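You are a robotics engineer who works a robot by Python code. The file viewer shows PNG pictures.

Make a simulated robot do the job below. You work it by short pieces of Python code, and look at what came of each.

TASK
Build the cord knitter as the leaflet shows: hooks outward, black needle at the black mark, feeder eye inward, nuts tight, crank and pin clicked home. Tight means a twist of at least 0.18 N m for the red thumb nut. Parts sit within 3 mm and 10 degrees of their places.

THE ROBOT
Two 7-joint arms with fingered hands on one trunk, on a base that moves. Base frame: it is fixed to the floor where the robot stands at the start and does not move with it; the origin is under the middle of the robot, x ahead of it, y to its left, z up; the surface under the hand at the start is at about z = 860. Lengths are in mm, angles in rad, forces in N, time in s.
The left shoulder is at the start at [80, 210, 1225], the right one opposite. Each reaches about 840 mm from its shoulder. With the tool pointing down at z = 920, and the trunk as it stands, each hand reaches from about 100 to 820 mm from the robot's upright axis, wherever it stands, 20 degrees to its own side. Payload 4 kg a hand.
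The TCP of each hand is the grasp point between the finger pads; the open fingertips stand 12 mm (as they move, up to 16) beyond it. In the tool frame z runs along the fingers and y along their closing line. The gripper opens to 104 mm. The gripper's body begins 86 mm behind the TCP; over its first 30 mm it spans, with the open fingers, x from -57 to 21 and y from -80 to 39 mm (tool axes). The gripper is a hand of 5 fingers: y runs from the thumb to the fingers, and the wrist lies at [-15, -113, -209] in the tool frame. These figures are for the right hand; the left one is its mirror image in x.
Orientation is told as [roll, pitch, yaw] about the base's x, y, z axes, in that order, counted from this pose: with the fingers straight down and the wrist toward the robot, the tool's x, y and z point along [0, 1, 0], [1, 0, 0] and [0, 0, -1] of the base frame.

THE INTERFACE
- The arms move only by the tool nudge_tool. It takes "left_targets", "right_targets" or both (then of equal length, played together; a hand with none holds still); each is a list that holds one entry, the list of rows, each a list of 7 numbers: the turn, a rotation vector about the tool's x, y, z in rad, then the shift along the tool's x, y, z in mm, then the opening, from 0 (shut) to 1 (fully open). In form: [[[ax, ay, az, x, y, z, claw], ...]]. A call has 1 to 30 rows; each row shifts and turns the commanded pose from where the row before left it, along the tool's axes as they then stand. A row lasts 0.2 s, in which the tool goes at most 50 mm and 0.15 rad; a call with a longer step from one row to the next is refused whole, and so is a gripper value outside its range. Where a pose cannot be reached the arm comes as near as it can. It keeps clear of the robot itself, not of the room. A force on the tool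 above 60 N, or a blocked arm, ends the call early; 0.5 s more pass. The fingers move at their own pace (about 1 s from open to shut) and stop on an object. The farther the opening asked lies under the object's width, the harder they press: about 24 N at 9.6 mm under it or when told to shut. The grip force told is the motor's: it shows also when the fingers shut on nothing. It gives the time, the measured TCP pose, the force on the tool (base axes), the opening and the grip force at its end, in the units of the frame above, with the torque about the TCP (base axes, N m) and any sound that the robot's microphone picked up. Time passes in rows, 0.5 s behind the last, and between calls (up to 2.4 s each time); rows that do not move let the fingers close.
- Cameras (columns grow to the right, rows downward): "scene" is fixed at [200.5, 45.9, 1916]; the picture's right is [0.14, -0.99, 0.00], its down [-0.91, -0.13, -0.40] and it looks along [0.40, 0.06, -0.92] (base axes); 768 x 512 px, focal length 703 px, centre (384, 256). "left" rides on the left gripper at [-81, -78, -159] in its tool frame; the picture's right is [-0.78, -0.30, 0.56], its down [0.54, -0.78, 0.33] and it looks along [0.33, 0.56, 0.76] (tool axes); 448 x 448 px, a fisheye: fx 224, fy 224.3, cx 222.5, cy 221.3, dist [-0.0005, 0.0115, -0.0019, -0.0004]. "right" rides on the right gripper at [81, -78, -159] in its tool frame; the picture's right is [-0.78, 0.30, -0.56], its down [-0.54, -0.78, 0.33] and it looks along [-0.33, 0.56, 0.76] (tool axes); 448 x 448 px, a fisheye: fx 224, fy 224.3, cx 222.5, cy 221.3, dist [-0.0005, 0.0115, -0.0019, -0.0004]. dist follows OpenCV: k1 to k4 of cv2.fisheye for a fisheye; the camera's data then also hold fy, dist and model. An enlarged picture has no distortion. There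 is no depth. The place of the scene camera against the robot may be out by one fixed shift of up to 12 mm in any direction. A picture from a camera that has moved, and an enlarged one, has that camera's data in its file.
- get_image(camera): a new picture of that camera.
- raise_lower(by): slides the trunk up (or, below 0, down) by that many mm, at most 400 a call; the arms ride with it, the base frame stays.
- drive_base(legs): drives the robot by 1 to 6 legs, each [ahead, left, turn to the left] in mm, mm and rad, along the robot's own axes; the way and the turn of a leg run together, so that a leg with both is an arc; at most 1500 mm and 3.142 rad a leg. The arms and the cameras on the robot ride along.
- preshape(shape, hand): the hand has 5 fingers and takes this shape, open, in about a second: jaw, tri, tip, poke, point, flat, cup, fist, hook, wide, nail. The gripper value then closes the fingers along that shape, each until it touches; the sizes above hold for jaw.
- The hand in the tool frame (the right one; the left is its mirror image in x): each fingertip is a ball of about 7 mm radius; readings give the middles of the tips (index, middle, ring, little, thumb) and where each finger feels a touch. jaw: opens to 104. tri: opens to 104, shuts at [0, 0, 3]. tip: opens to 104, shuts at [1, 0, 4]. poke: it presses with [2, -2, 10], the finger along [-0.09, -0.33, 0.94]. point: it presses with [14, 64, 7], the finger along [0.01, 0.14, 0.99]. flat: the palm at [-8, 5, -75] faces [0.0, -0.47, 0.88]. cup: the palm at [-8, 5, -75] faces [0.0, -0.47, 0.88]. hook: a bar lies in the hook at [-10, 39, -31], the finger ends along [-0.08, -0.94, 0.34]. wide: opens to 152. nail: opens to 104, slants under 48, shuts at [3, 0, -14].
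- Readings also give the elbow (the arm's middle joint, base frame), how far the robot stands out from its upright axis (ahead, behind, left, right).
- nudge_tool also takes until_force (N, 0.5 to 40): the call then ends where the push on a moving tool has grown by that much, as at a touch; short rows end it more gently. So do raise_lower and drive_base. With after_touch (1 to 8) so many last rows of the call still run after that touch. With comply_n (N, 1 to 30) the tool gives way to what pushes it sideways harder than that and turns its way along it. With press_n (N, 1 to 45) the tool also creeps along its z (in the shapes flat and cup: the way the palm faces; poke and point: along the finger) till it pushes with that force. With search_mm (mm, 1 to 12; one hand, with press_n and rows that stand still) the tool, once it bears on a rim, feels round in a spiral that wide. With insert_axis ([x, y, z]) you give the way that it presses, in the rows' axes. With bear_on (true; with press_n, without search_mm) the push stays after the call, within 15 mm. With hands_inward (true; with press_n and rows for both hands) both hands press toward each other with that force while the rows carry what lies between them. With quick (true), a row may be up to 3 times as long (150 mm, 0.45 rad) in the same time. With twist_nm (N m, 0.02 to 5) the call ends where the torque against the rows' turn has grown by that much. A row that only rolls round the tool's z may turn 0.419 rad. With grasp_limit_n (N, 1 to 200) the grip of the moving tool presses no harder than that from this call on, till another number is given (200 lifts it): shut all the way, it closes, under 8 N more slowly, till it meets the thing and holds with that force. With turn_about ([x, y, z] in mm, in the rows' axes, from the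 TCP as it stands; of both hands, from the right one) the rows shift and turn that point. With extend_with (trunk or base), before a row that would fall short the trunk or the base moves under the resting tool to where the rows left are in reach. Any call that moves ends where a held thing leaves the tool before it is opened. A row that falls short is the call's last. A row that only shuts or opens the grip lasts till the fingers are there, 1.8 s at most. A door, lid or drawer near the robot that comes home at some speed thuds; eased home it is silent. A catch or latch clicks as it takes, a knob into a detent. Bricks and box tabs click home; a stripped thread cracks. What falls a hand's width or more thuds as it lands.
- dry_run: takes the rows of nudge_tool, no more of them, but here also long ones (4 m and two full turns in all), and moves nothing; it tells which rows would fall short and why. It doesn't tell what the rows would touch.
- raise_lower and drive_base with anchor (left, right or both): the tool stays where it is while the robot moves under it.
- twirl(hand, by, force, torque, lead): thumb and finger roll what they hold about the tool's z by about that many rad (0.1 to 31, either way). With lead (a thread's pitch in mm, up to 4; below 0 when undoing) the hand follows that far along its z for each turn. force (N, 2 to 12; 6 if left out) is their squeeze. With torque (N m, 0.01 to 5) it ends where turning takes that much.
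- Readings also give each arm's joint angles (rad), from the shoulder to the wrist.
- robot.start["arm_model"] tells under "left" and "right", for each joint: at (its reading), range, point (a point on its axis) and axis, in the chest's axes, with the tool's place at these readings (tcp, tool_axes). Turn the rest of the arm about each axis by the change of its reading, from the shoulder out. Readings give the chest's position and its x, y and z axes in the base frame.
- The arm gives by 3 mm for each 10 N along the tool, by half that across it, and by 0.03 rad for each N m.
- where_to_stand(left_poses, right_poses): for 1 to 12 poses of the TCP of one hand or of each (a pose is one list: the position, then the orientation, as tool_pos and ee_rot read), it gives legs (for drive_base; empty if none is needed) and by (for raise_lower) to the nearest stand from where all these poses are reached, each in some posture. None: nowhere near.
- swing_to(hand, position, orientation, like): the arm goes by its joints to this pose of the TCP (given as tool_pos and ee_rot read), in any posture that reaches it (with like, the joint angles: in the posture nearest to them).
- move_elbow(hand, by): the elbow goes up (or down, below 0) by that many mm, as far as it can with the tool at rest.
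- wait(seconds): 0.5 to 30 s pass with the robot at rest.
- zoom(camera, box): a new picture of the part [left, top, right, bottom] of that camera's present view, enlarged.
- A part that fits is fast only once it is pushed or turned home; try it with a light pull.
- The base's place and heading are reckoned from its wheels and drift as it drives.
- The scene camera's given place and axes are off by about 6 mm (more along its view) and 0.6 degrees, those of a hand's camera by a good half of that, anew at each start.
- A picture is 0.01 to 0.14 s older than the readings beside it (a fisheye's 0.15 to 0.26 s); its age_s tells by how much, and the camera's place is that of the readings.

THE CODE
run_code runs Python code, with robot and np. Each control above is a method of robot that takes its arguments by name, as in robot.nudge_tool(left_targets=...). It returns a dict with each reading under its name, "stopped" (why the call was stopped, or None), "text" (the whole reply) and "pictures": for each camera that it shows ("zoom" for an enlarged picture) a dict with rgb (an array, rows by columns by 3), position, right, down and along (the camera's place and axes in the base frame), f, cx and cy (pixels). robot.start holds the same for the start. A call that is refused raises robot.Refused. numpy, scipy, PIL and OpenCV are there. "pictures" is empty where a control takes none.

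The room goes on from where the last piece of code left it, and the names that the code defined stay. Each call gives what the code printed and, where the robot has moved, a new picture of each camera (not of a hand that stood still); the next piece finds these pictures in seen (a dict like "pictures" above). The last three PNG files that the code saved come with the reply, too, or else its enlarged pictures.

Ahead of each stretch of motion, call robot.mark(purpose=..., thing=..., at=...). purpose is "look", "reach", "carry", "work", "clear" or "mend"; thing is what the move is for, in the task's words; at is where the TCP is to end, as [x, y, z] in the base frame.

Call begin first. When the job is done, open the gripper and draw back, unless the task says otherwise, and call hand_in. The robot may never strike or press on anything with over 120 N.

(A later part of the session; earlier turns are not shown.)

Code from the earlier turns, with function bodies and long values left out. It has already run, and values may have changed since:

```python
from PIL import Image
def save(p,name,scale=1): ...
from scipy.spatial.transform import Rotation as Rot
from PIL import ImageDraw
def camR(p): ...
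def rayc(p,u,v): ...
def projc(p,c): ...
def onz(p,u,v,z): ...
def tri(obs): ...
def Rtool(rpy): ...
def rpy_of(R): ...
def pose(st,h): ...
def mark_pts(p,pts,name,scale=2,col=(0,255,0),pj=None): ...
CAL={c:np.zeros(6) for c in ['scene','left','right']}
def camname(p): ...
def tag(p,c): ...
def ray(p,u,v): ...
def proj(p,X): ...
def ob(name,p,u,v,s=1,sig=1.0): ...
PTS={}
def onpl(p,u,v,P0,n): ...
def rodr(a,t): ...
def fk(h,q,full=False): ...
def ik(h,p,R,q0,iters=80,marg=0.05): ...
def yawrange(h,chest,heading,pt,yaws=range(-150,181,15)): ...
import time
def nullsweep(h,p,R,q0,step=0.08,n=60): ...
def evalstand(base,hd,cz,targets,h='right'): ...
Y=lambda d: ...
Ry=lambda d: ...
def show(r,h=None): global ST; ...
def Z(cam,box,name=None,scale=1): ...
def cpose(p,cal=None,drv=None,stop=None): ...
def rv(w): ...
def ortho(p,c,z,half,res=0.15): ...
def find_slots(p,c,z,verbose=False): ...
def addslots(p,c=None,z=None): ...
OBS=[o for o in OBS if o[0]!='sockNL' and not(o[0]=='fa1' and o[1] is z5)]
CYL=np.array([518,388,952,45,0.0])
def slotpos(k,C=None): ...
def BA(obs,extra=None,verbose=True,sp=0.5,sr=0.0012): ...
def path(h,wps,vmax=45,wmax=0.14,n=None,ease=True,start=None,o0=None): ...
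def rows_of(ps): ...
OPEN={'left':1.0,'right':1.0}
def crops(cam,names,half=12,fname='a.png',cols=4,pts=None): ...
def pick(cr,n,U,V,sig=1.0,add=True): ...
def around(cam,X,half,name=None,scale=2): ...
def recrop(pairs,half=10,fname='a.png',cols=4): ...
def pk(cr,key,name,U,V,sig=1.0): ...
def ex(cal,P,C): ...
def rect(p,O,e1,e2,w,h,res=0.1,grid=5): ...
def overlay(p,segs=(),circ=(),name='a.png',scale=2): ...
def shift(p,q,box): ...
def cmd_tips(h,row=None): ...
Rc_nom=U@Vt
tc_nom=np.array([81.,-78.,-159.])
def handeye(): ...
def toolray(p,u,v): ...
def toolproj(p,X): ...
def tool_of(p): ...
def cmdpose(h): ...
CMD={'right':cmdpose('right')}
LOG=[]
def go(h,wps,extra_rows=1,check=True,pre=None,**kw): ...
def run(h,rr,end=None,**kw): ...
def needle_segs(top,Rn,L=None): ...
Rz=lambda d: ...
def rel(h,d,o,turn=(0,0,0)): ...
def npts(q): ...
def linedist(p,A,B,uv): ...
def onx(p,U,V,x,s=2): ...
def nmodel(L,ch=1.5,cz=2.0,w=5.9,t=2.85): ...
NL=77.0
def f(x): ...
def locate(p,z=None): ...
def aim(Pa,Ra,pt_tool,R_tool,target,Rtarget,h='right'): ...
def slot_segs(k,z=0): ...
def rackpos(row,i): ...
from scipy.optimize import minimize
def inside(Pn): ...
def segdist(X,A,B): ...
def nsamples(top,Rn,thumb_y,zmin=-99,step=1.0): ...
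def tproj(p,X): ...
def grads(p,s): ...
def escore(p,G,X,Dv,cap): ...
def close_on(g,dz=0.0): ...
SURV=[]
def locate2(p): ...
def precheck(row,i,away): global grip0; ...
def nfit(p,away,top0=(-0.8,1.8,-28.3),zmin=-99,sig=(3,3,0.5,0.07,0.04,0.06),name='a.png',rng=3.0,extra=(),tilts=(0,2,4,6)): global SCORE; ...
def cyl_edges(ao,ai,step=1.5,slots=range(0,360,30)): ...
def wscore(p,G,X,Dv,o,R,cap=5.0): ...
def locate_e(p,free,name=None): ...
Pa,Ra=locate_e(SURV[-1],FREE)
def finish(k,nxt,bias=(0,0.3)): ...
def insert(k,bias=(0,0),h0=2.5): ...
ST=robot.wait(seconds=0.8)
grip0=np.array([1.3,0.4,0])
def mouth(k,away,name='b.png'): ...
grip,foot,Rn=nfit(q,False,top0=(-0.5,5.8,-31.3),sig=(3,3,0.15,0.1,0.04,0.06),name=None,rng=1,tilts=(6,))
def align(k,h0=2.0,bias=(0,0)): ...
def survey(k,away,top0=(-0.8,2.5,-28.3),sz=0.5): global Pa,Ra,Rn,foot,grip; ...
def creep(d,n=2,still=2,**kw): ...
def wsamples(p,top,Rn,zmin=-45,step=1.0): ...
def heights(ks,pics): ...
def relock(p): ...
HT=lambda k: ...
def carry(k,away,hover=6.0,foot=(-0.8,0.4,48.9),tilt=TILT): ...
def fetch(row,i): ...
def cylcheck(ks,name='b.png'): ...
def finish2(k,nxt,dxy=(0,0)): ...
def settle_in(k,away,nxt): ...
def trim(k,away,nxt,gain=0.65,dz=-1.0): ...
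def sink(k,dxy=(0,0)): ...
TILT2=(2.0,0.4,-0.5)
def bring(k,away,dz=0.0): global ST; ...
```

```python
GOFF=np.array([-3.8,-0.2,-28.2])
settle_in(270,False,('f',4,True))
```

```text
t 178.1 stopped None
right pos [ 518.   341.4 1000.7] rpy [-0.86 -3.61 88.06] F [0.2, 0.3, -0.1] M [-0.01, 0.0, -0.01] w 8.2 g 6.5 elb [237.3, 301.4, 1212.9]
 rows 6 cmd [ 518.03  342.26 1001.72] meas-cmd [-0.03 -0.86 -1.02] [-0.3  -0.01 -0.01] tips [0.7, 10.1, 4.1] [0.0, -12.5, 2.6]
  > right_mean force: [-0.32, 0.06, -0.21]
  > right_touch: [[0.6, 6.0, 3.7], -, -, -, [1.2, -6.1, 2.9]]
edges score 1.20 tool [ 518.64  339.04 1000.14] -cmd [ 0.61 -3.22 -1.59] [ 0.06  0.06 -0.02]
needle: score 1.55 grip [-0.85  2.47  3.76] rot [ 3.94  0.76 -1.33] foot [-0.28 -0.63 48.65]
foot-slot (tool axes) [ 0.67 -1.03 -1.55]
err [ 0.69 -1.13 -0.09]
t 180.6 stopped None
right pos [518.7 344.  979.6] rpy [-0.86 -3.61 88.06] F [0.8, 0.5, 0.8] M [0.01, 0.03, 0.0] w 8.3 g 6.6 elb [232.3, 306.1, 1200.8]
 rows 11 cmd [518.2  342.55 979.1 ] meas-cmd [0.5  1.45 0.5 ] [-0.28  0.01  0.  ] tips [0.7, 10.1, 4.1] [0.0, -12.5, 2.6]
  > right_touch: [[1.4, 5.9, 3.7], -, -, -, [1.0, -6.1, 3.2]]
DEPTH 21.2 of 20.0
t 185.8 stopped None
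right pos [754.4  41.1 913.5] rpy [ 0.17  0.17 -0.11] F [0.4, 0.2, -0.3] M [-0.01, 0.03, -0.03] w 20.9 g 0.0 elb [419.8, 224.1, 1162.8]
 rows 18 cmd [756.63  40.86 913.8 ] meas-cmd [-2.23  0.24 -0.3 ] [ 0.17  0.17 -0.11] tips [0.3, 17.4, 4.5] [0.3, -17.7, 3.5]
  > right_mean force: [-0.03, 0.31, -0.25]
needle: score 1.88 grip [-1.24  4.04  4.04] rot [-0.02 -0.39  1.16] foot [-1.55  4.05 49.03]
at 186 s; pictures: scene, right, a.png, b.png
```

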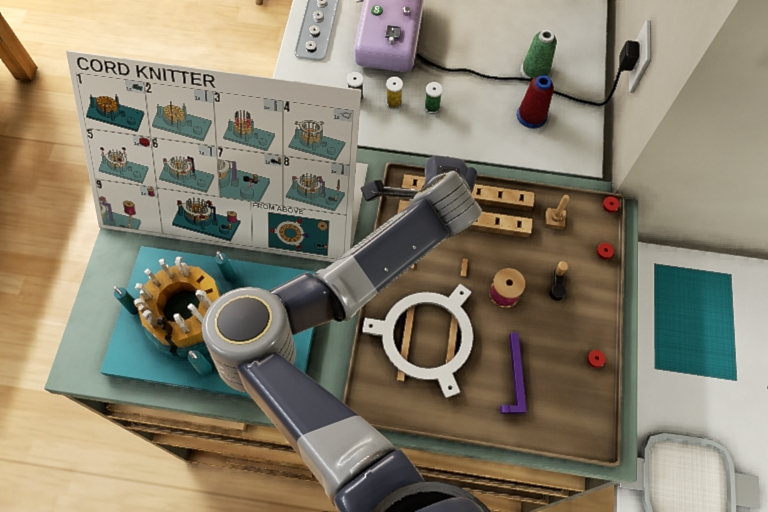

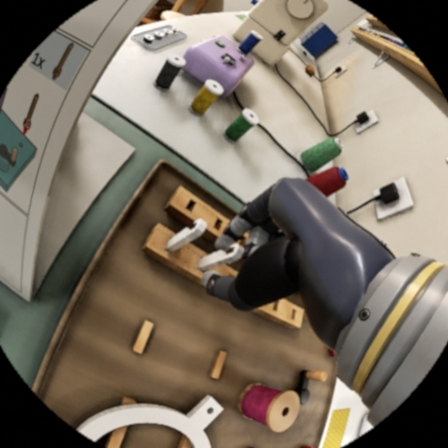

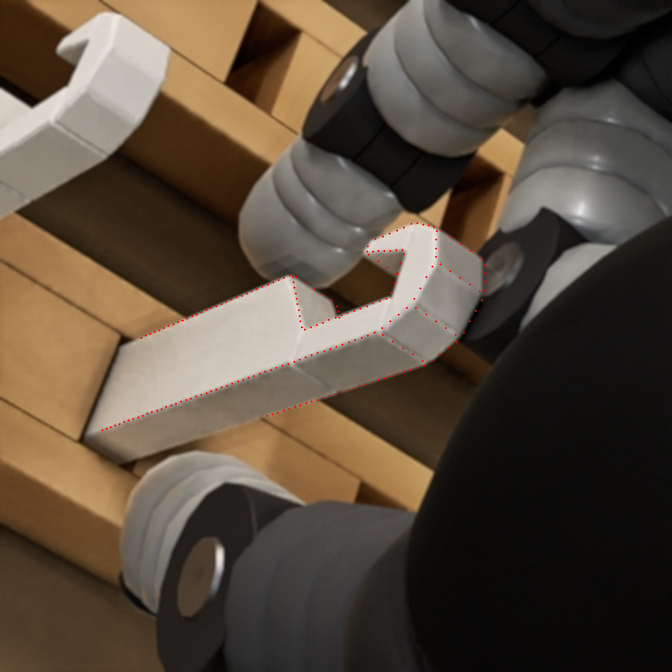

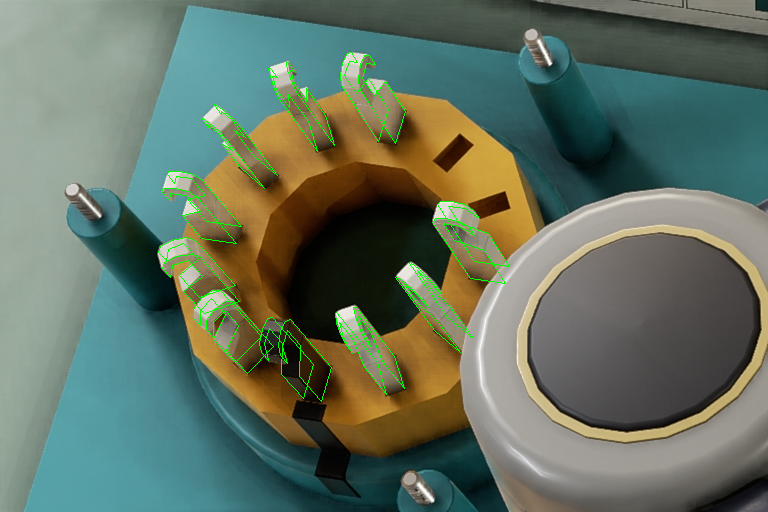

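```python
bring(330,True)
```

```text
t 187.5 stopped None
right pos [757.1  40.1 913.5] rpy [ 0.17  0.17 -0.11] F [0.9, 0.8, -0.2] M [0.01, 0.03, -0.01] w 10.0 g 6.9 elb [418.2, 222.0, 1163.2]
 rows 3 cmd [758.05  40.43 913.8 ] meas-cmd [-0.95 -0.33 -0.3 ] [ 0.17  0.17 -0.11] tips [2.2, 10.3, 4.1] [-0.4, -11.5, 1.7]
  > right_mean force: [0.03, -0.16, -0.02]
  > right_touch: [[1.1, 4.5, 3.7], -, -, -, [1.7, -6.9, 1.6]]
t 191.4 stopped None
right pos [ 560.3  362.2 1005.6] rpy [ -0.57  -2.29 -30.6 ] F [0.6, 0.1, 0.3] M [0.02, 0.01, 0.0] w 8.4 g 6.1 elb [174.7, 291.7, 1148.1]
 rows 16 cmd [ 559.32  363.45 1005.43] meas-cmd [ 0.98 -1.25  0.17] [-0.3  -0.16 -0.11] tips [2.2, 10.3, 4.1] [1.5, -12.6, 2.6]
  > right_mean force: [0.16, -0.2, -0.12]
  > right_touch: [[1.7, 5.0, 3.2], -, -, -, [1.3, -7.4, 3.0]]
edges score 1.50 tool [ 562.03  364.69 1004.25] -cmd [ 2.71  1.24 -1.18] [-0.07 -0.13 -0.2 ]
needle: score 1.89 grip [-0.62  2.09  4.16] rot [ 1.03  0.83 -1.84] foot [ 0.02  1.27 49.15]
foot-slot (tool axes) [ 0.38  5.74 -4.87]
at 192 s; pictures: scene, right, a.png
```

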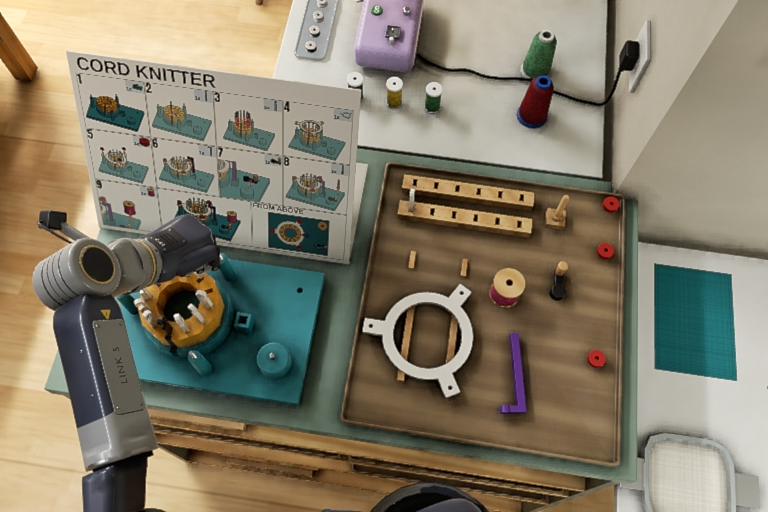

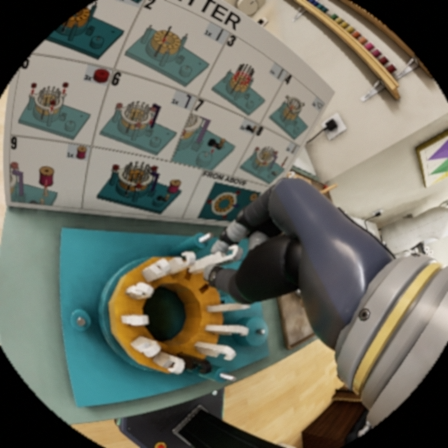

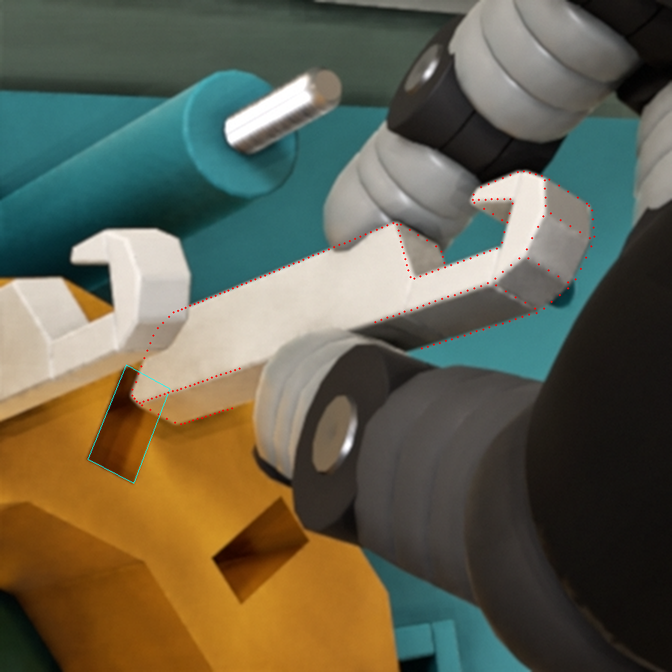

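```python
GOFF=np.array([-3.2,-0.6,-28.2])
settle_in(330,True,('f',5,True))
```

```text
t 193.2 stopped None
right pos [ 555.4  365.1 1001.5] rpy [ -0.92  -0.86 -31.63] F [0.0, 0.0, 0.6] M [-0.01, -0.01, -0.03] w 8.4 g 6.4 elb [179.5, 290.9, 1149.4]
 rows 6 cmd [ 555.37  365.79 1002.4 ] meas-cmd [ 0.03 -0.69 -0.9 ] [-0.07  0.08  0.17] tips [2.2, 10.3, 4.1] [1.5, -12.6, 2.6]
  > right_mean force: [0.01, -0.47, -0.35]
  > right_touch: [[1.6, 4.5, 3.3], -, -, -, [1.6, -7.5, 3.2]]
edges score 1.41 tool [ 556.59  367.04 1002.25] -cmd [ 1.21  1.25 -0.15] [-0.    0.    0.01]
needle: score 1.83 grip [-0.68  2.17  4.27] rot [ 1.03  0.88 -2.04] foot [-0.01  1.35 49.26]
foot-slot (tool axes) [-0.85 -1.28 -2.93]
err [-0.8  -1.33 -0.01]
t 195.7 stopped None
right pos [555.7 365.2 976.5] rpy [ -0.92  -0.86 -31.63] F [0.5, -0.8, -0.4] M [0.0, -0.01, -0.01] w 8.3 g 6.9 elb [180.0, 290.2, 1135.3]
 rows 11 cmd [556.1 365.7 976.5] meas-cmd [-0.4 -0.5  0. ] [-0.07  0.09  0.17] tips [2.2, 10.3, 4.1] [1.5, -12.6, 2.6]
  > right_touch: [[1.5, 6.5, 4.2], -, -, -, [1.2, -6.7, 3.3]]
DEPTH 23.0 of 22.5
t 200.7 stopped None
right pos [758.6  77.4 912. ] rpy [ 0.   -0.06  0.17] F [-0.1, 0.5, 0.3] M [-0.01, 0.03, 0.04] w 18.8 g 0.1 elb [396.4, 236.3, 1148.0]
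 rows 17 cmd [757.41  76.7  913.8 ] meas-cmd [ 1.19  0.7  -1.8 ] [ 0.   -0.06  0.17] tips [-0.2, 17.0, 4.5] [0.0, -18.6, 3.1]
  > right_mean force: [0.03, 0.05, -0.33]
needle: score 1.91 grip [-2.08  2.32  3.75] rot [ 0.63 -0.24  0.84] foot [-2.27  1.82 48.74]
at 201 s; pictures: scene, right, a.png, b.png
```

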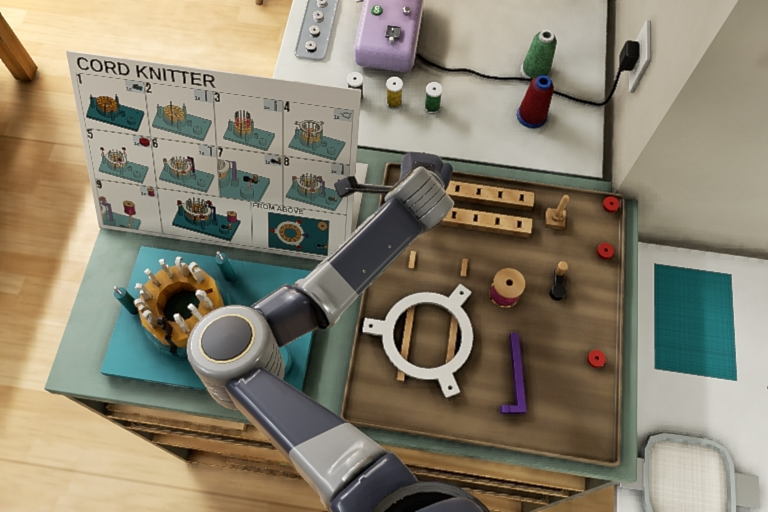

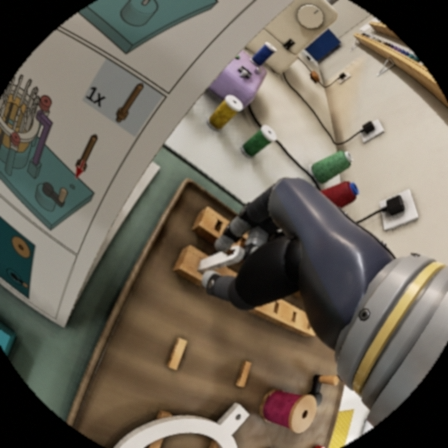

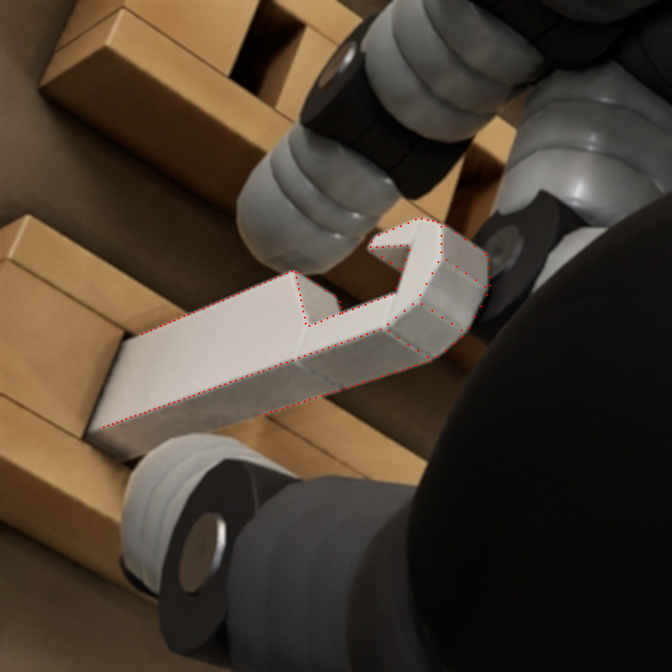

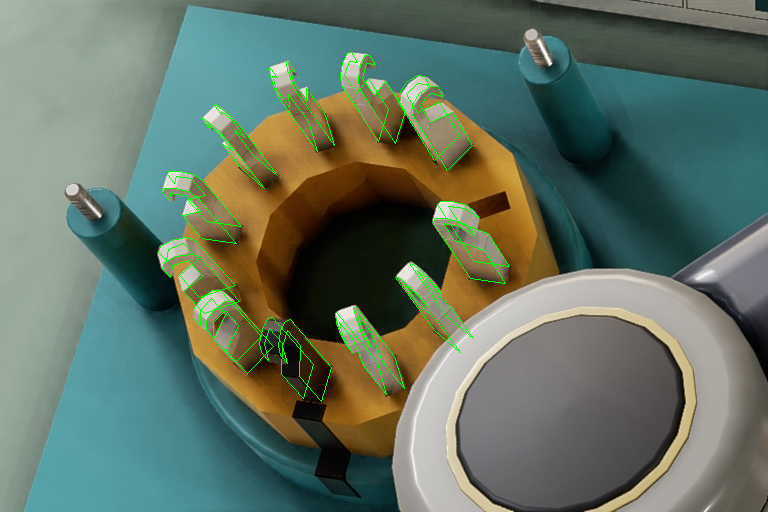

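```python
grip0=np.array([-1.8,2.0,0]); bring(300,True,0.5)
```

```text
t 202.4 stopped None
right pos [758.   76.  912.6] rpy [ 0.   -0.06  0.17] F [-0.3, 0.1, 0.1] M [-0.01, -0.04, -0.02] w 5.1 g 7.0 elb [397.0, 234.2, 1150.7]
 rows 3 cmd [757.41  75.82 914.3 ] meas-cmd [ 0.59  0.18 -1.7 ] [ 0.   -0.06  0.17] tips [1.0, 10.0, 4.2] [-0.1, -12.5, 3.0]
  > right_mean force: [0.27, -0.13, -0.02]
  > right_touch: [[1.3, 4.8, 4.8], -, -, -, [0.4, -6.7, 3.6]]
t 206.3 stopped None
right pos [ 542.9  350.5 1006.8] rpy [ -0.57  -2.18 -60.56] F [-0.1, 0.0, -0.6] M [0.03, -0.02, -0.02] w 5.0 g 6.4 elb [214.8, 298.2, 1157.5]
 rows 16 cmd [ 542.94  347.81 1005.43] meas-cmd [-0.04  2.69  1.37] [-0.24  0.07 -0.08] tips [1.0, 10.0, 4.2] [-0.1, -12.5, 3.0]
  > right_mean force: [0.18, -0.08, -0.27]
  > right_touch: [[0.5, 4.8, 4.6], -, -, -, [-0.7, -7.3, 2.6]]
edges score 1.43 tool [ 545.26  352.   1005.2 ] -cmd [ 2.32  4.19 -0.23] [-0.2  -0.01 -0.15]
needle: score 1.63 grip [-1.39  2.69  3.97] rot [ 4.18  0.14 -1.93] foot [-1.33 -0.59 48.85]
foot-slot (tool axes) [ 1.73 -0.13 -6.3 ]
at 207 s; pictures: scene, right, a.png
```

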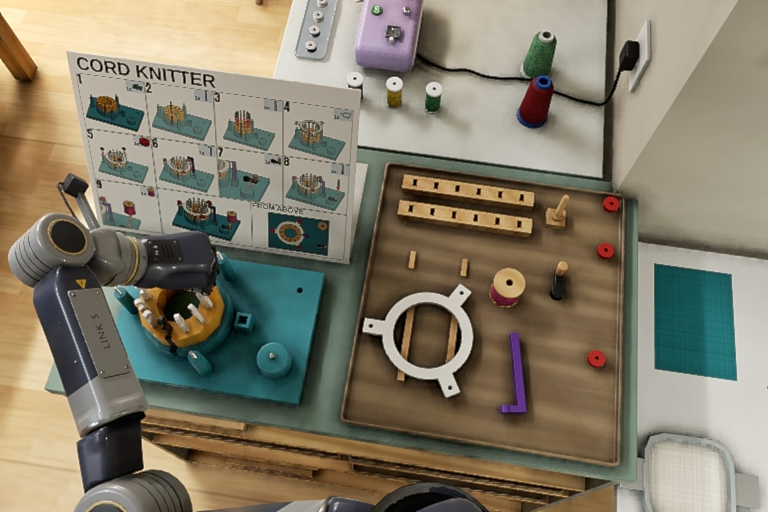

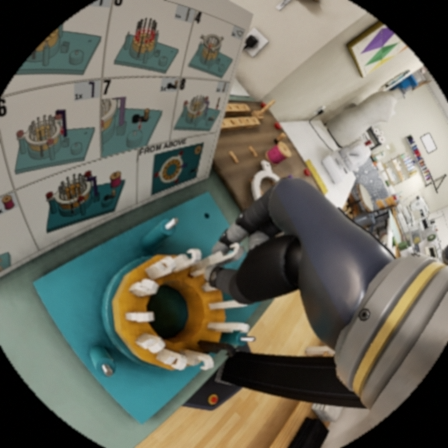

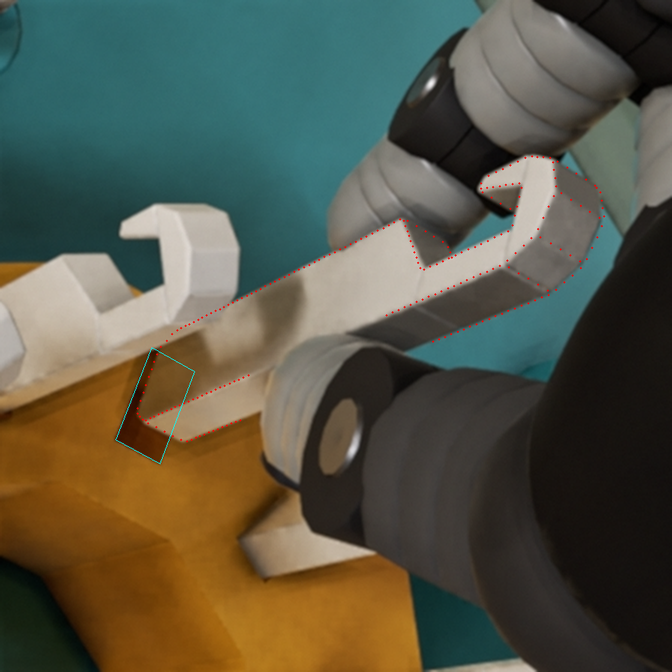

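```python
align(300,2.3,(0.9,0)); survey(300,True)
e=Ra.T@((Pa+Ra@foot-slotpos(300))*[1,1,0]); print('err',e)
if abs(e[0])<0.9 and abs(e[1])<1.6: finish2(300,None,(-e[0]*0.5,-e[1]*0.5))
mouth(300,True)
```

```text
t 207.9 stopped None
right pos [ 541.   350.2 1001.6] rpy [  0.11  -4.01 -61.76] F [-0.3, 0.0, 0.8] M [0.0, 0.04, 0.0] w 5.0 g 6.7 elb [213.6, 292.5, 1151.9]
 rows 5 cmd [ 541.3   348.37 1001.39] meas-cmd [-0.3   1.83  0.21] [ 0.05 -0.1   0.19] tips [1.0, 10.0, 4.2] [-0.1, -12.5, 3.0]
  > right_mean force: [0.33, -0.3, 0.11]
  > right_touch: [[1.1, 4.6, 4.2], -, -, -, [0.3, -6.6, 3.8]]
edges score 1.30 tool [ 543.71  351.86 1000.94] -cmd [ 2.42  3.49 -0.45] [-0.15 -0.05 -0.08]
needle: score 1.67 grip [-1.39  2.68  3.93] rot [ 4.2   0.13 -1.88] foot [-1.34 -0.62 48.8 ]
foot-slot (tool axes) [ 0.7   0.75 -2.06]
err [0.7  0.59 0.04]
t 210.6 stopped None
right pos [541.2 349.  978.7] rpy [  0.11  -4.01 -61.76] F [-0.8, 0.2, 0.8] M [0.02, 0.0, -0.02] w 6.0 g 6.9 elb [214.1, 290.1, 1140.4]
 rows 11 cmd [540.8 348.5 978. ] meas-cmd [0.4 0.5 0.7] [ 0.03 -0.09  0.2 ] tips [0.6, 9.6, 3.6] [0.2, -12.7, 3.2]
  > right_touch: [[1.2, 4.5, 3.8], -, -, -, [-0.1, -8.9, 3.7]]
DEPTH 21.3 of 20.7
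at 211 s; pictures: scene, right, a.png, b.png
```

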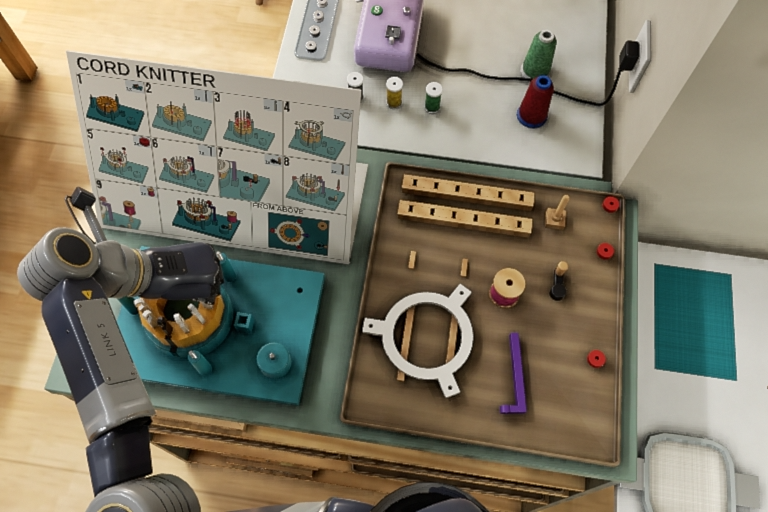

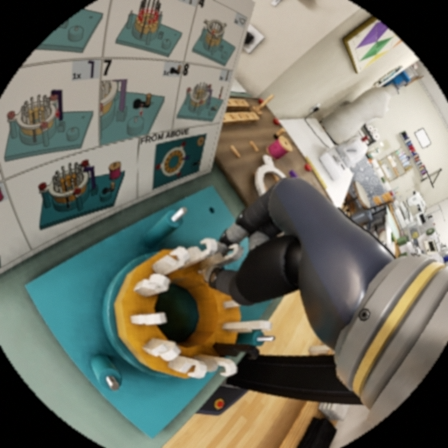

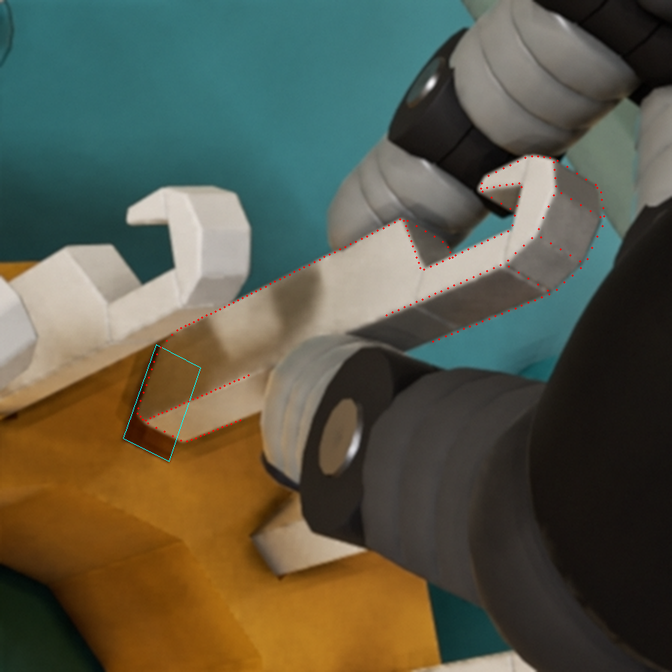

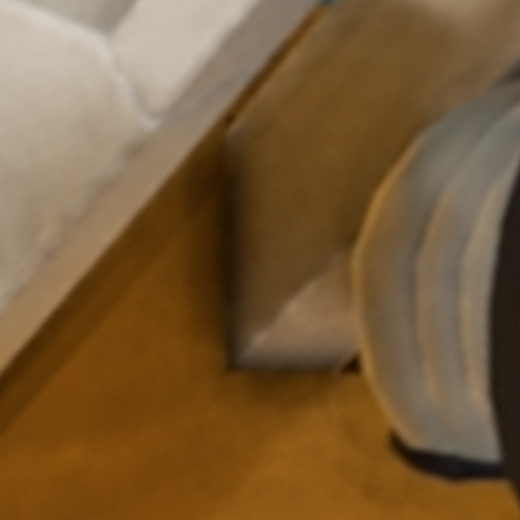

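```python
A=[];b=[]
for p in SURV:
    if 'cmd' not in p: continue
    P,R=tool_of(p); Pc,Rc=p['cmd']; A.append(np.c_[np.eye(3)[:2,:2],Rc[:2,:2]]); b.append((P-Pc)[:2])
x=np.linalg.lstsq(np.vstack(A),np.concatenate(b),rcond=None)[0]; print(x,np.std(np.vstack(A)@x-np.concatenate(b)))
print('dz',np.mean([tool_of(p)[0][2]-p['cmd'][0][2] for p in SURV if 'cmd' in p]))
print('meas-cmd at cylinder',np.mean([l[3][0]-l[2][0] for l in LOG if l[2][0][1]>300],0),'rack',np.mean([l[3][0]-l[2][0] for l in LOG if l[2][0][1]<100],0))
print('rot',np.degrees(np.mean([Rot.from_matrix(p['cmd'][1].T@tool_of(p)[1]).as_rotvec() for p in SURV if 'cmd' in p],0)))
for k in ['ringF','ringL','ringN','studF','studL','studN','spool','nut1','nut2','nut3','pinhole','crankstud','sockFR','pintop']: print(k,PTS[k])
zring2=Z('scene',[350,275,500,405])
RC=np.mean([PTS[k] for k in ['ringF','ringL','ringN']],0); print(RC)
Image.fromarray(rect(zring2,RC,(0,-1,0),(1,0,0),220,220,res=0.2,grid=10)).save('a.png')
```

```text
[ 2.3  -0.16  1.81 -2.07] 0.8678220216530455
dz -0.5659887612924173
meas-cmd at cylinder [0.02 0.35 0.14] rack [ 0.17  0.32 -0.18]
rot [-0.07 -0.01  0.04]
ringF [625.17 -22.73 879.68]
ringL [549.73 109.85 879.68]
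ringN [472.54 -21.8  879.71]
studF [596.57 343.5  970.93]
studL [520.81 476.39 970.92]
studN [443.91 343.85 970.99]
spool [639.48 -91.28 913.72]
nut1 [ 823.49 -254.29  877.68]
nut2 [ 735.83 -246.49  877.63]
nut3 [ 551.87 -237.46  877.64]
pinhole [590.89 230.   878.53]
crankstud [470.21 242.86 917.4 ]
sockFR [531.52 289.45 907.3 ]
pintop [ 782.43 -163.37  947.32]
[549.15  21.77 879.69]
at 211 s; pictures: a.png
```

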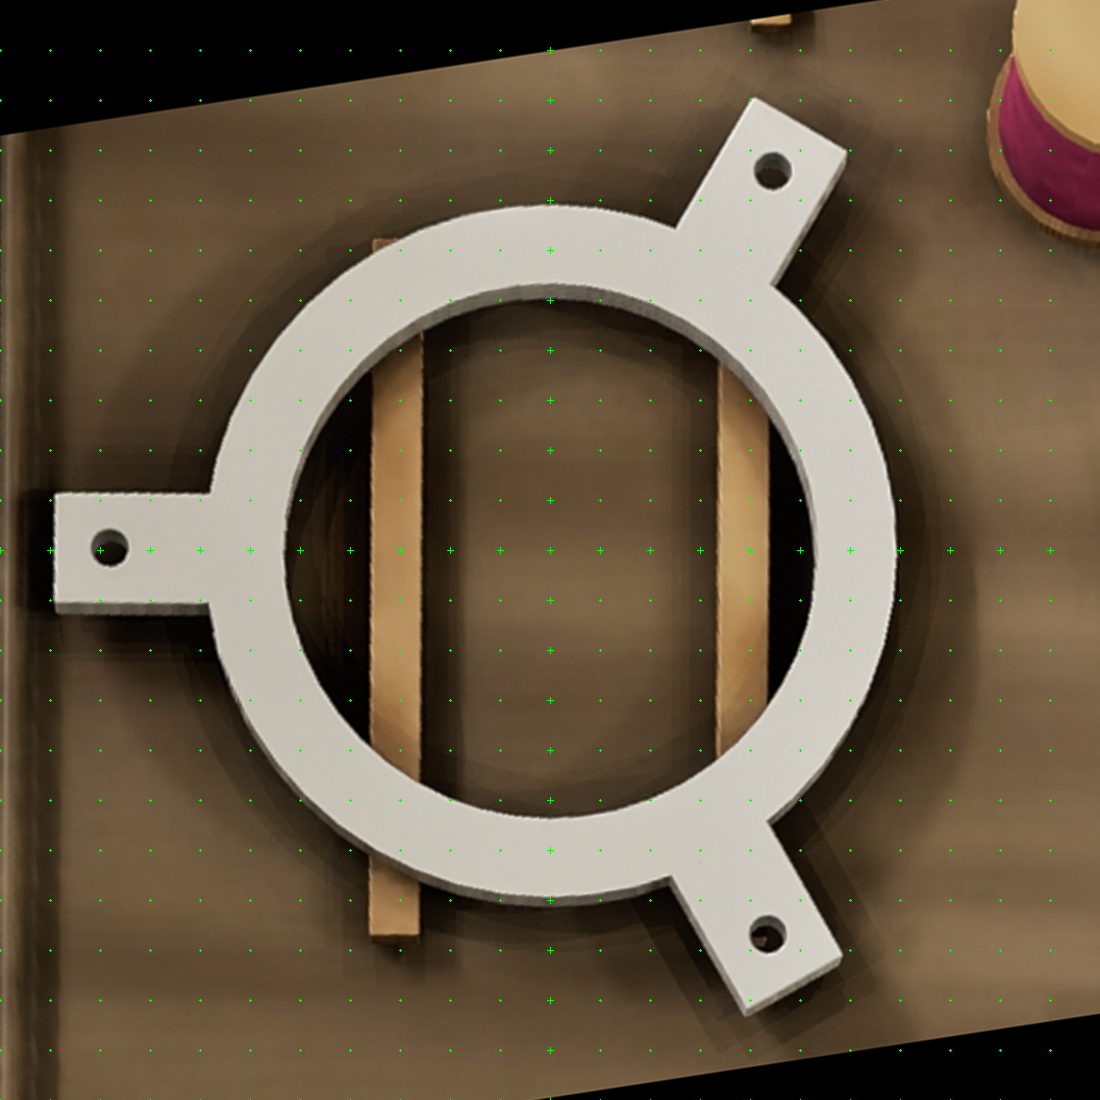

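```python
import copy
CAL_old=copy.deepcopy(CAL); CYL_old=CYL.copy(); PTS_old=copy.deepcopy(PTS); he_old=handeye()
OBS2=list(OBS)
for i,p in enumerate(SURV):
    if 'cmd' not in p: continue
    Pc,Rc=p['cmd']; Rcam=Rc@Rc_nom
    q=dict(cam='right',stop=1000+i,position=Pc+Rc@tc_nom,right=Rcam[:,0],down=Rcam[:,1],along=Rcam[:,2],f=p['f'],cx=p['cx'],cy=p['cy'])
    for k in (0,90,180,270):
        u,v=proj(p,slotpos(k)); OBS2.append(('slot%d'%k,q,u,v,0.5))
t0=time.time(); BA(OBS2,ex,False,sp=1.0,sr=0.002); print(time.time()-t0)
print(he_old[0],handeye()[0],np.degrees(Rot.from_matrix(handeye()[1]@he_old[1].T).as_rotvec()))
for k in ['ringF','ringL','ringN','studF','studL','studN','spool','nut1','nut2','nut3','pinhole','crankstud','sockFR','pintop','fNL','bNR']: print(k,PTS[k],PTS[k]-PTS_old[k])
```

```text
scene [ 0.29  0.15 -0.58] [ 1.52 -9.58  6.87] sd [2.77 3.09 2.13]
left [-0.01  0.11  0.16] [-0.98  0.55 -2.92] sd [1.29 1.17 1.61]
right [-0.07  0.36 -0.28] [-1.85  1.76  1.36] sd [1.06 0.74 1.25]
drv [1.86 2.22] -0.004839573938855099 cyl [518.37 388.14 951.87  45.  ] -0.10408292428490395 sd [0.35 0.37 1.74 0.1 ] slot rms 0.2669172566102057
31.02823042869568
[  79.68  -77.4  -155.69] [  81.04  -79.16 -156.35] [-0.03 -0.   -0.02]
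ringF [623.31 -21.39 881.16] [-1.86  1.34  1.48]
ringL [547.87 110.81 881.16] [-1.85  0.97  1.49]
ringN [470.99 -20.61 881.2 ] [-1.56  1.19  1.49]
studF [594.22 343.87 972.61] [-2.36  0.36  1.68]
studL [518.56 476.29 972.6 ] [-2.24 -0.1   1.68]
studN [442.02 344.09 972.66] [-1.89  0.24  1.67]
spool [637.65 -89.77 915.09] [-1.83  1.51  1.37]
nut1 [ 821.4  -252.25  879.11] [-2.09  2.05  1.44]
nut2 [ 733.92 -244.54  879.07] [-1.9   1.95  1.44]
nut3 [ 550.36 -235.72  879.08] [-1.5   1.74  1.44]
pinhole [588.78 230.7  880.2 ] [-2.11  0.69  1.67]
crankstud [468.37 243.43 919.02] [-1.84  0.57  1.62]
sockFR [529.46 289.94 909.02] [-2.06  0.5   1.72]
pintop [ 780.37 -161.56  948.62] [-2.06  1.81  1.3 ]
fNL [745.04  97.78 882.72] [-2.22  1.2   1.4 ]
bNR [ 793.75 -122.36  882.7 ] [-2.14  1.72  1.4 ]
at 211 s; pictures: none, as the robot has not moved
```

```python
C0,Rc=CMD['right']
robot.mark(purpose='reach',thing='ring',at=[622,-20,950])
r=go('right',[(C0+[0,0,20],Rc,.2),(np.r_[C0[:2],1030],Rc,.2),((550,295,1042),Y(-48),.3),((590,130,1020),Y(10),.7),((620,-20,950),Y(60),1.0)],pre=[.2],extra_rows=0,wmax=0.148)
r=robot.preshape(shape='tri',hand='right'); OPEN['right']=1.0; show(r,'right'); print(r['right_fingertips'])
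FREE=[]
ps=Z('scene',[120,245,250,360],'a.png'); pl=around('left',(510,395,975),42,'b.png'); print(relock(ps),relock(pl))
heights(range(0,360,30),[ps]);
h1=around('right',(600,-5,880),70,'c.png')
```

```text
t 216.1 stopped None
right pos [621.4 -22.1 949.2] rpy [ 0.06  0.06 59.99] F [-0.3, 0.2, 0.1] M [0.0, 0.0, -0.03] w 100.1 g 0.1 elb [472.3, 152.0, 1175.3]
 rows 19 cmd [620. -20. 950.] meas-cmd [ 1.4 -2.1 -0.8] [-0.02  0.08 -0.01] tips [0.3, 54.4, 4.1] [0.3, -59.2, 1.3]
t 217.0 stopped None
right pos [621.4 -22.1 949.2] rpy [ 0.06  0.06 59.99] F [-0.4, 0.0, 0.9] M [0.02, -0.01, -0.02] w 100.8 g 0.1 elb [475.7, 157.4, 1175.3]
[[9.1, 58.2, 2.6], [-9.1, 51.9, 4.4], [-25.2, -7.0, -54.9], [-36.6, -7.8, -62.3], [0.3, -59.2, 1.3]]
[-0. -0.] [ 2.2  -0.62]
0 height 51.9 lean deg [0. 0.] score 1.55
30 height 50.5 lean deg [0.77 0.  ] score 1.48
60 height 46.8 lean deg [ 0. -0.] score 1.47
90 height 46.8 lean deg [ 0. -0.] score 1.40
120 height 48.0 lean deg [ 0. -0.] score 1.51
150 height 49.5 lean deg [0. 0.] score 1.38
180 height 51.5 lean deg [ 0. -0.] score 0.94
210 height 54.9 lean deg [0. 0.] score 1.62
240 height 57.1 lean deg [-0.  0.] score 1.69
270 height 56.9 lean deg [-0. -0.] score 1.73
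300 height 55.4 lean deg [0. 0.] score 1.49
330 height 54.6 lean deg [0.73 0.  ] score 1.79
at 217 s; pictures: scene, right, a.png, b.png, c.png
```

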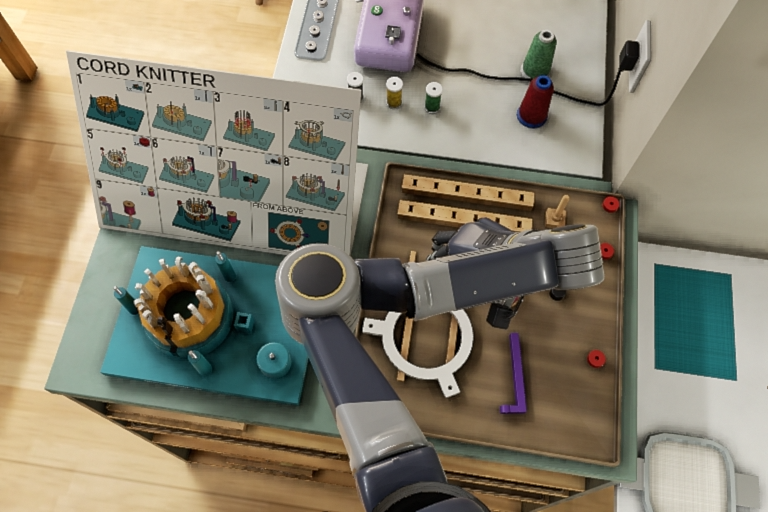

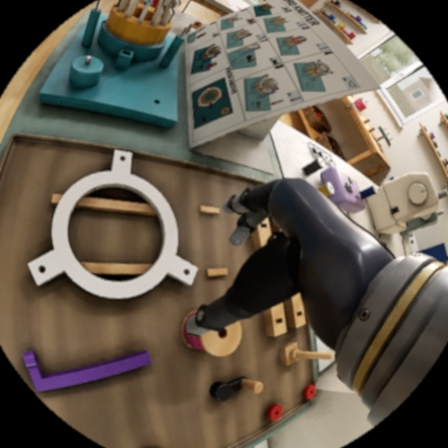

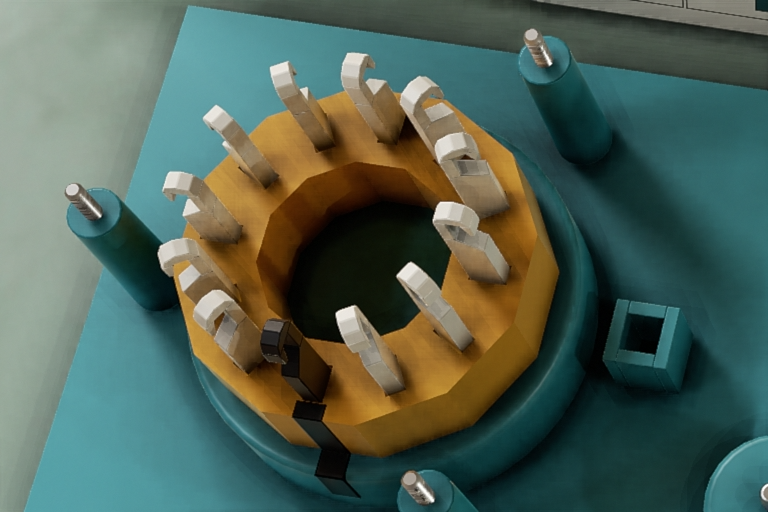

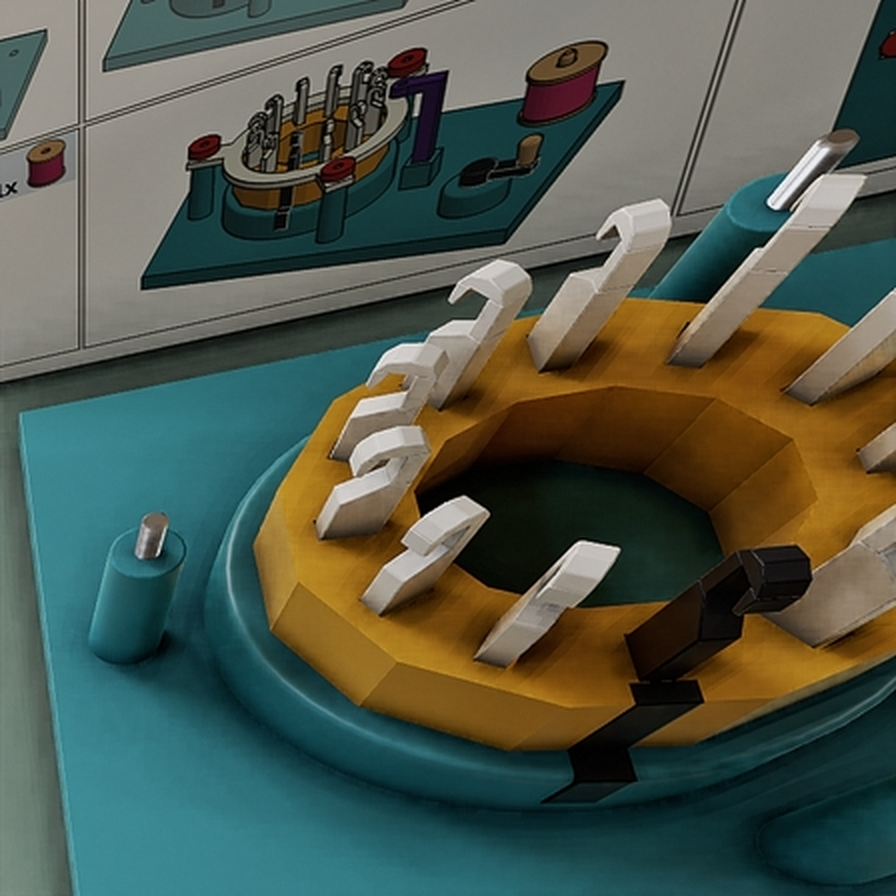

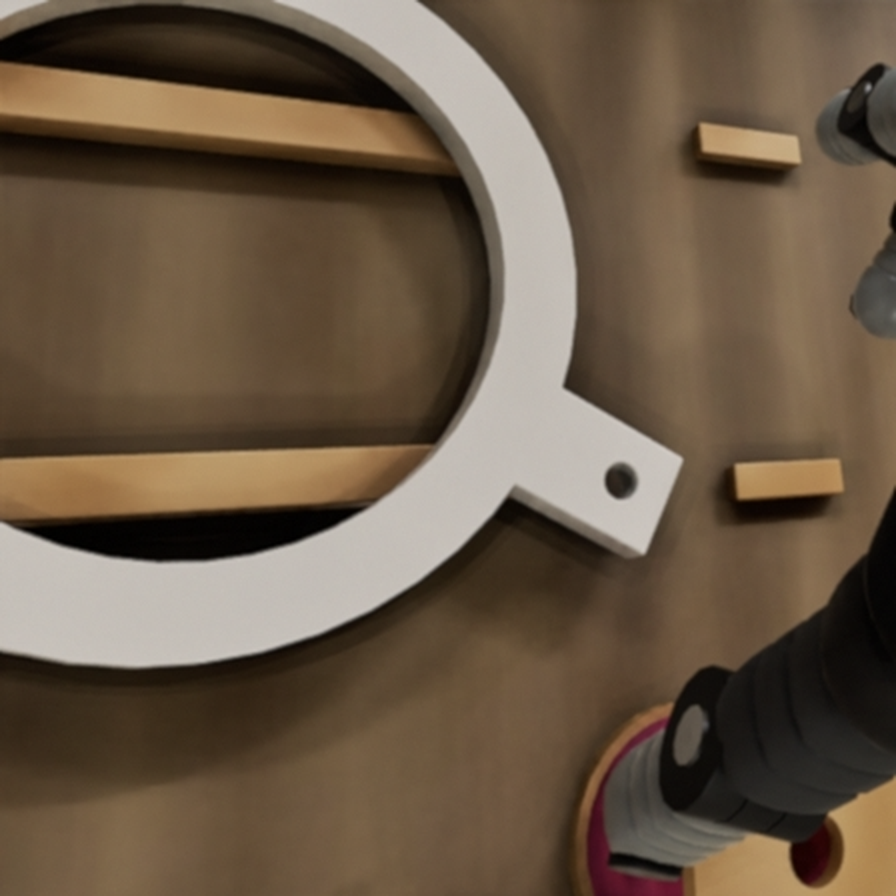

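```python
RO,RI,RH,TW,TE=69.0,53.2,88.2,11.0,99.2
def ring_edges(step=2.0):
    S=[];D=[]
    def arc(c,r,a0,a1,st=step):
        n=max(3,int(r*(a1-a0)/st))
        for a in a0+(np.arange(n)+.5)/n*(a1-a0): S.append([c[0]+r*np.cos(a),c[1]+r*np.sin(a),0]); D.append([-np.sin(a),np.cos(a),0])
    def seg(A,B):
        Ln=np.linalg.norm(B-A); n=max(2,int(Ln/step*2))
        for t in (np.arange(n)+.5)/n: S.append(A+t*(B-A)); D.append((B-A)/Ln)
    arc((0,0),RI,0,2*np.pi)
    for k in (90,210,330):
        a=np.radians(k); arc((0,0),RO,a+.17,a+2*np.pi/3-.17); R=Rz(k); arc((R@[RH,0,0])[:2],3.7,0,2*np.pi,0.7)
        c=[R@[68.5,-TW,0],R@[TE,-TW,0],R@[TE,TW,0],R@[68.5,TW,0]]
        for i in range(3): seg(c[i],c[i+1])
    return np.array(S),np.array(D)
RS,RD=ring_edges()
def inview(p,X,m=6):
    o,R=cpose(p); C=(X-o)@R; u=p['cx']+p['f']*C[:,0]/C[:,2]; v=p['cy']+p['f']*C[:,1]/C[:,2]; H,W=p['rgb'].shape[:2]
    return (C[:,2]>0)&(u>m)&(u<W-m)&(v>m)&(v<H-m)
def mfit(pics,S,D,c0,R0_,sig,rng=3,cap=5.0,w=0.002,grid=0.75):
    sig=np.array(sig,float); c0=np.array(c0,float); ms=[inview(p,c0+S@R0_.T) for p in pics]; cp=[cpose(p) for p in pics]; N=sum(m.sum() for m in ms)
    def cost(y,Gs):
        x=y*sig; R=rv(x[3:])@R0_; X=c0+x[:3]+S@R.T; Dv=D@R.T
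        return -sum(m.sum()*wscore(p,G,X[m],Dv[m],*c,cap) for p,G,m,c in zip(pics,Gs,ms,cp))/N+w*(y@y)
    Gs=[grads(p,3.0) for p in pics]; b=min((cost(np.r_[a,b,0,0,0,0]/sig,Gs),a,b) for a in np.arange(-rng,rng+.1,grid) for b in np.arange(-rng,rng+.1,grid))
    y=np.r_[b[1],b[2],0,0,0,0]/sig
    for Gs in (Gs,[grads(p,1.2) for p in pics]): y=minimize(cost,y,args=(Gs,),method='BFGS',options=dict(eps=1e-3,maxiter=80,gtol=1e-5)).x
    x=y*sig; print('fit %.2f'%-cost(y,Gs),c0+x[:3],np.degrees(x[3:])); return c0+x[:3],rv(x[3:])@R0_
def dots(p,X,name,size=672):
    im=Image.fromarray(overlay(p,name=None)); d=ImageDraw.Draw(im)
    for x in X[inview(p,X,0)]:
        u,v=proj(p,x)*2; d.ellipse([u-1.3,v-1.3,u+1.3,v+1.3],fill=(255,0,0))
    im=im.resize((size*im.width//im.height,size),Image.LANCZOS)
    if name: im.save(name)
    return np.array(im)
RC=np.mean([PTS[k] for k in ['ringF','ringL','ringN']],0)
pics=[around('right',PTS[k]*.75+RC*.25,45) for k in ['ringF','ringL','ringN']]
c,R=mfit(pics,RS,RD,RC,np.eye(3),(3,3,3,.002,.002,.02))
Image.fromarray(np.hstack([dots(p,c+RS@R.T,None,500) for p in pics])).save('a.png')
Pt,Rt=tool_of(pics[0]); print('tool',Pt,np.degrees(rpy_of(Rt)),'cmd',CMD['right'][0],'ring in tool',Rt.T@(c-Pt))
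tz=rect(h1,c+R@Rz(330)@[85,-11,-4],Rz(330)@[1,0,0],(0,0,1),40,20,res=0.05,grid=2); Image.fromarray(tz).save('b.png')
```

```text
fit 2.52 [546.21  22.66 881.03] [ 0.01  0.01 -0.35]
tool [621.16 -21.23 949.06] [ 0.06  0.05 59.98] cmd [620. -20. 950.] ring in tool [86.78  0.56 68.11]
at 217 s; pictures: a.png, b.png
```

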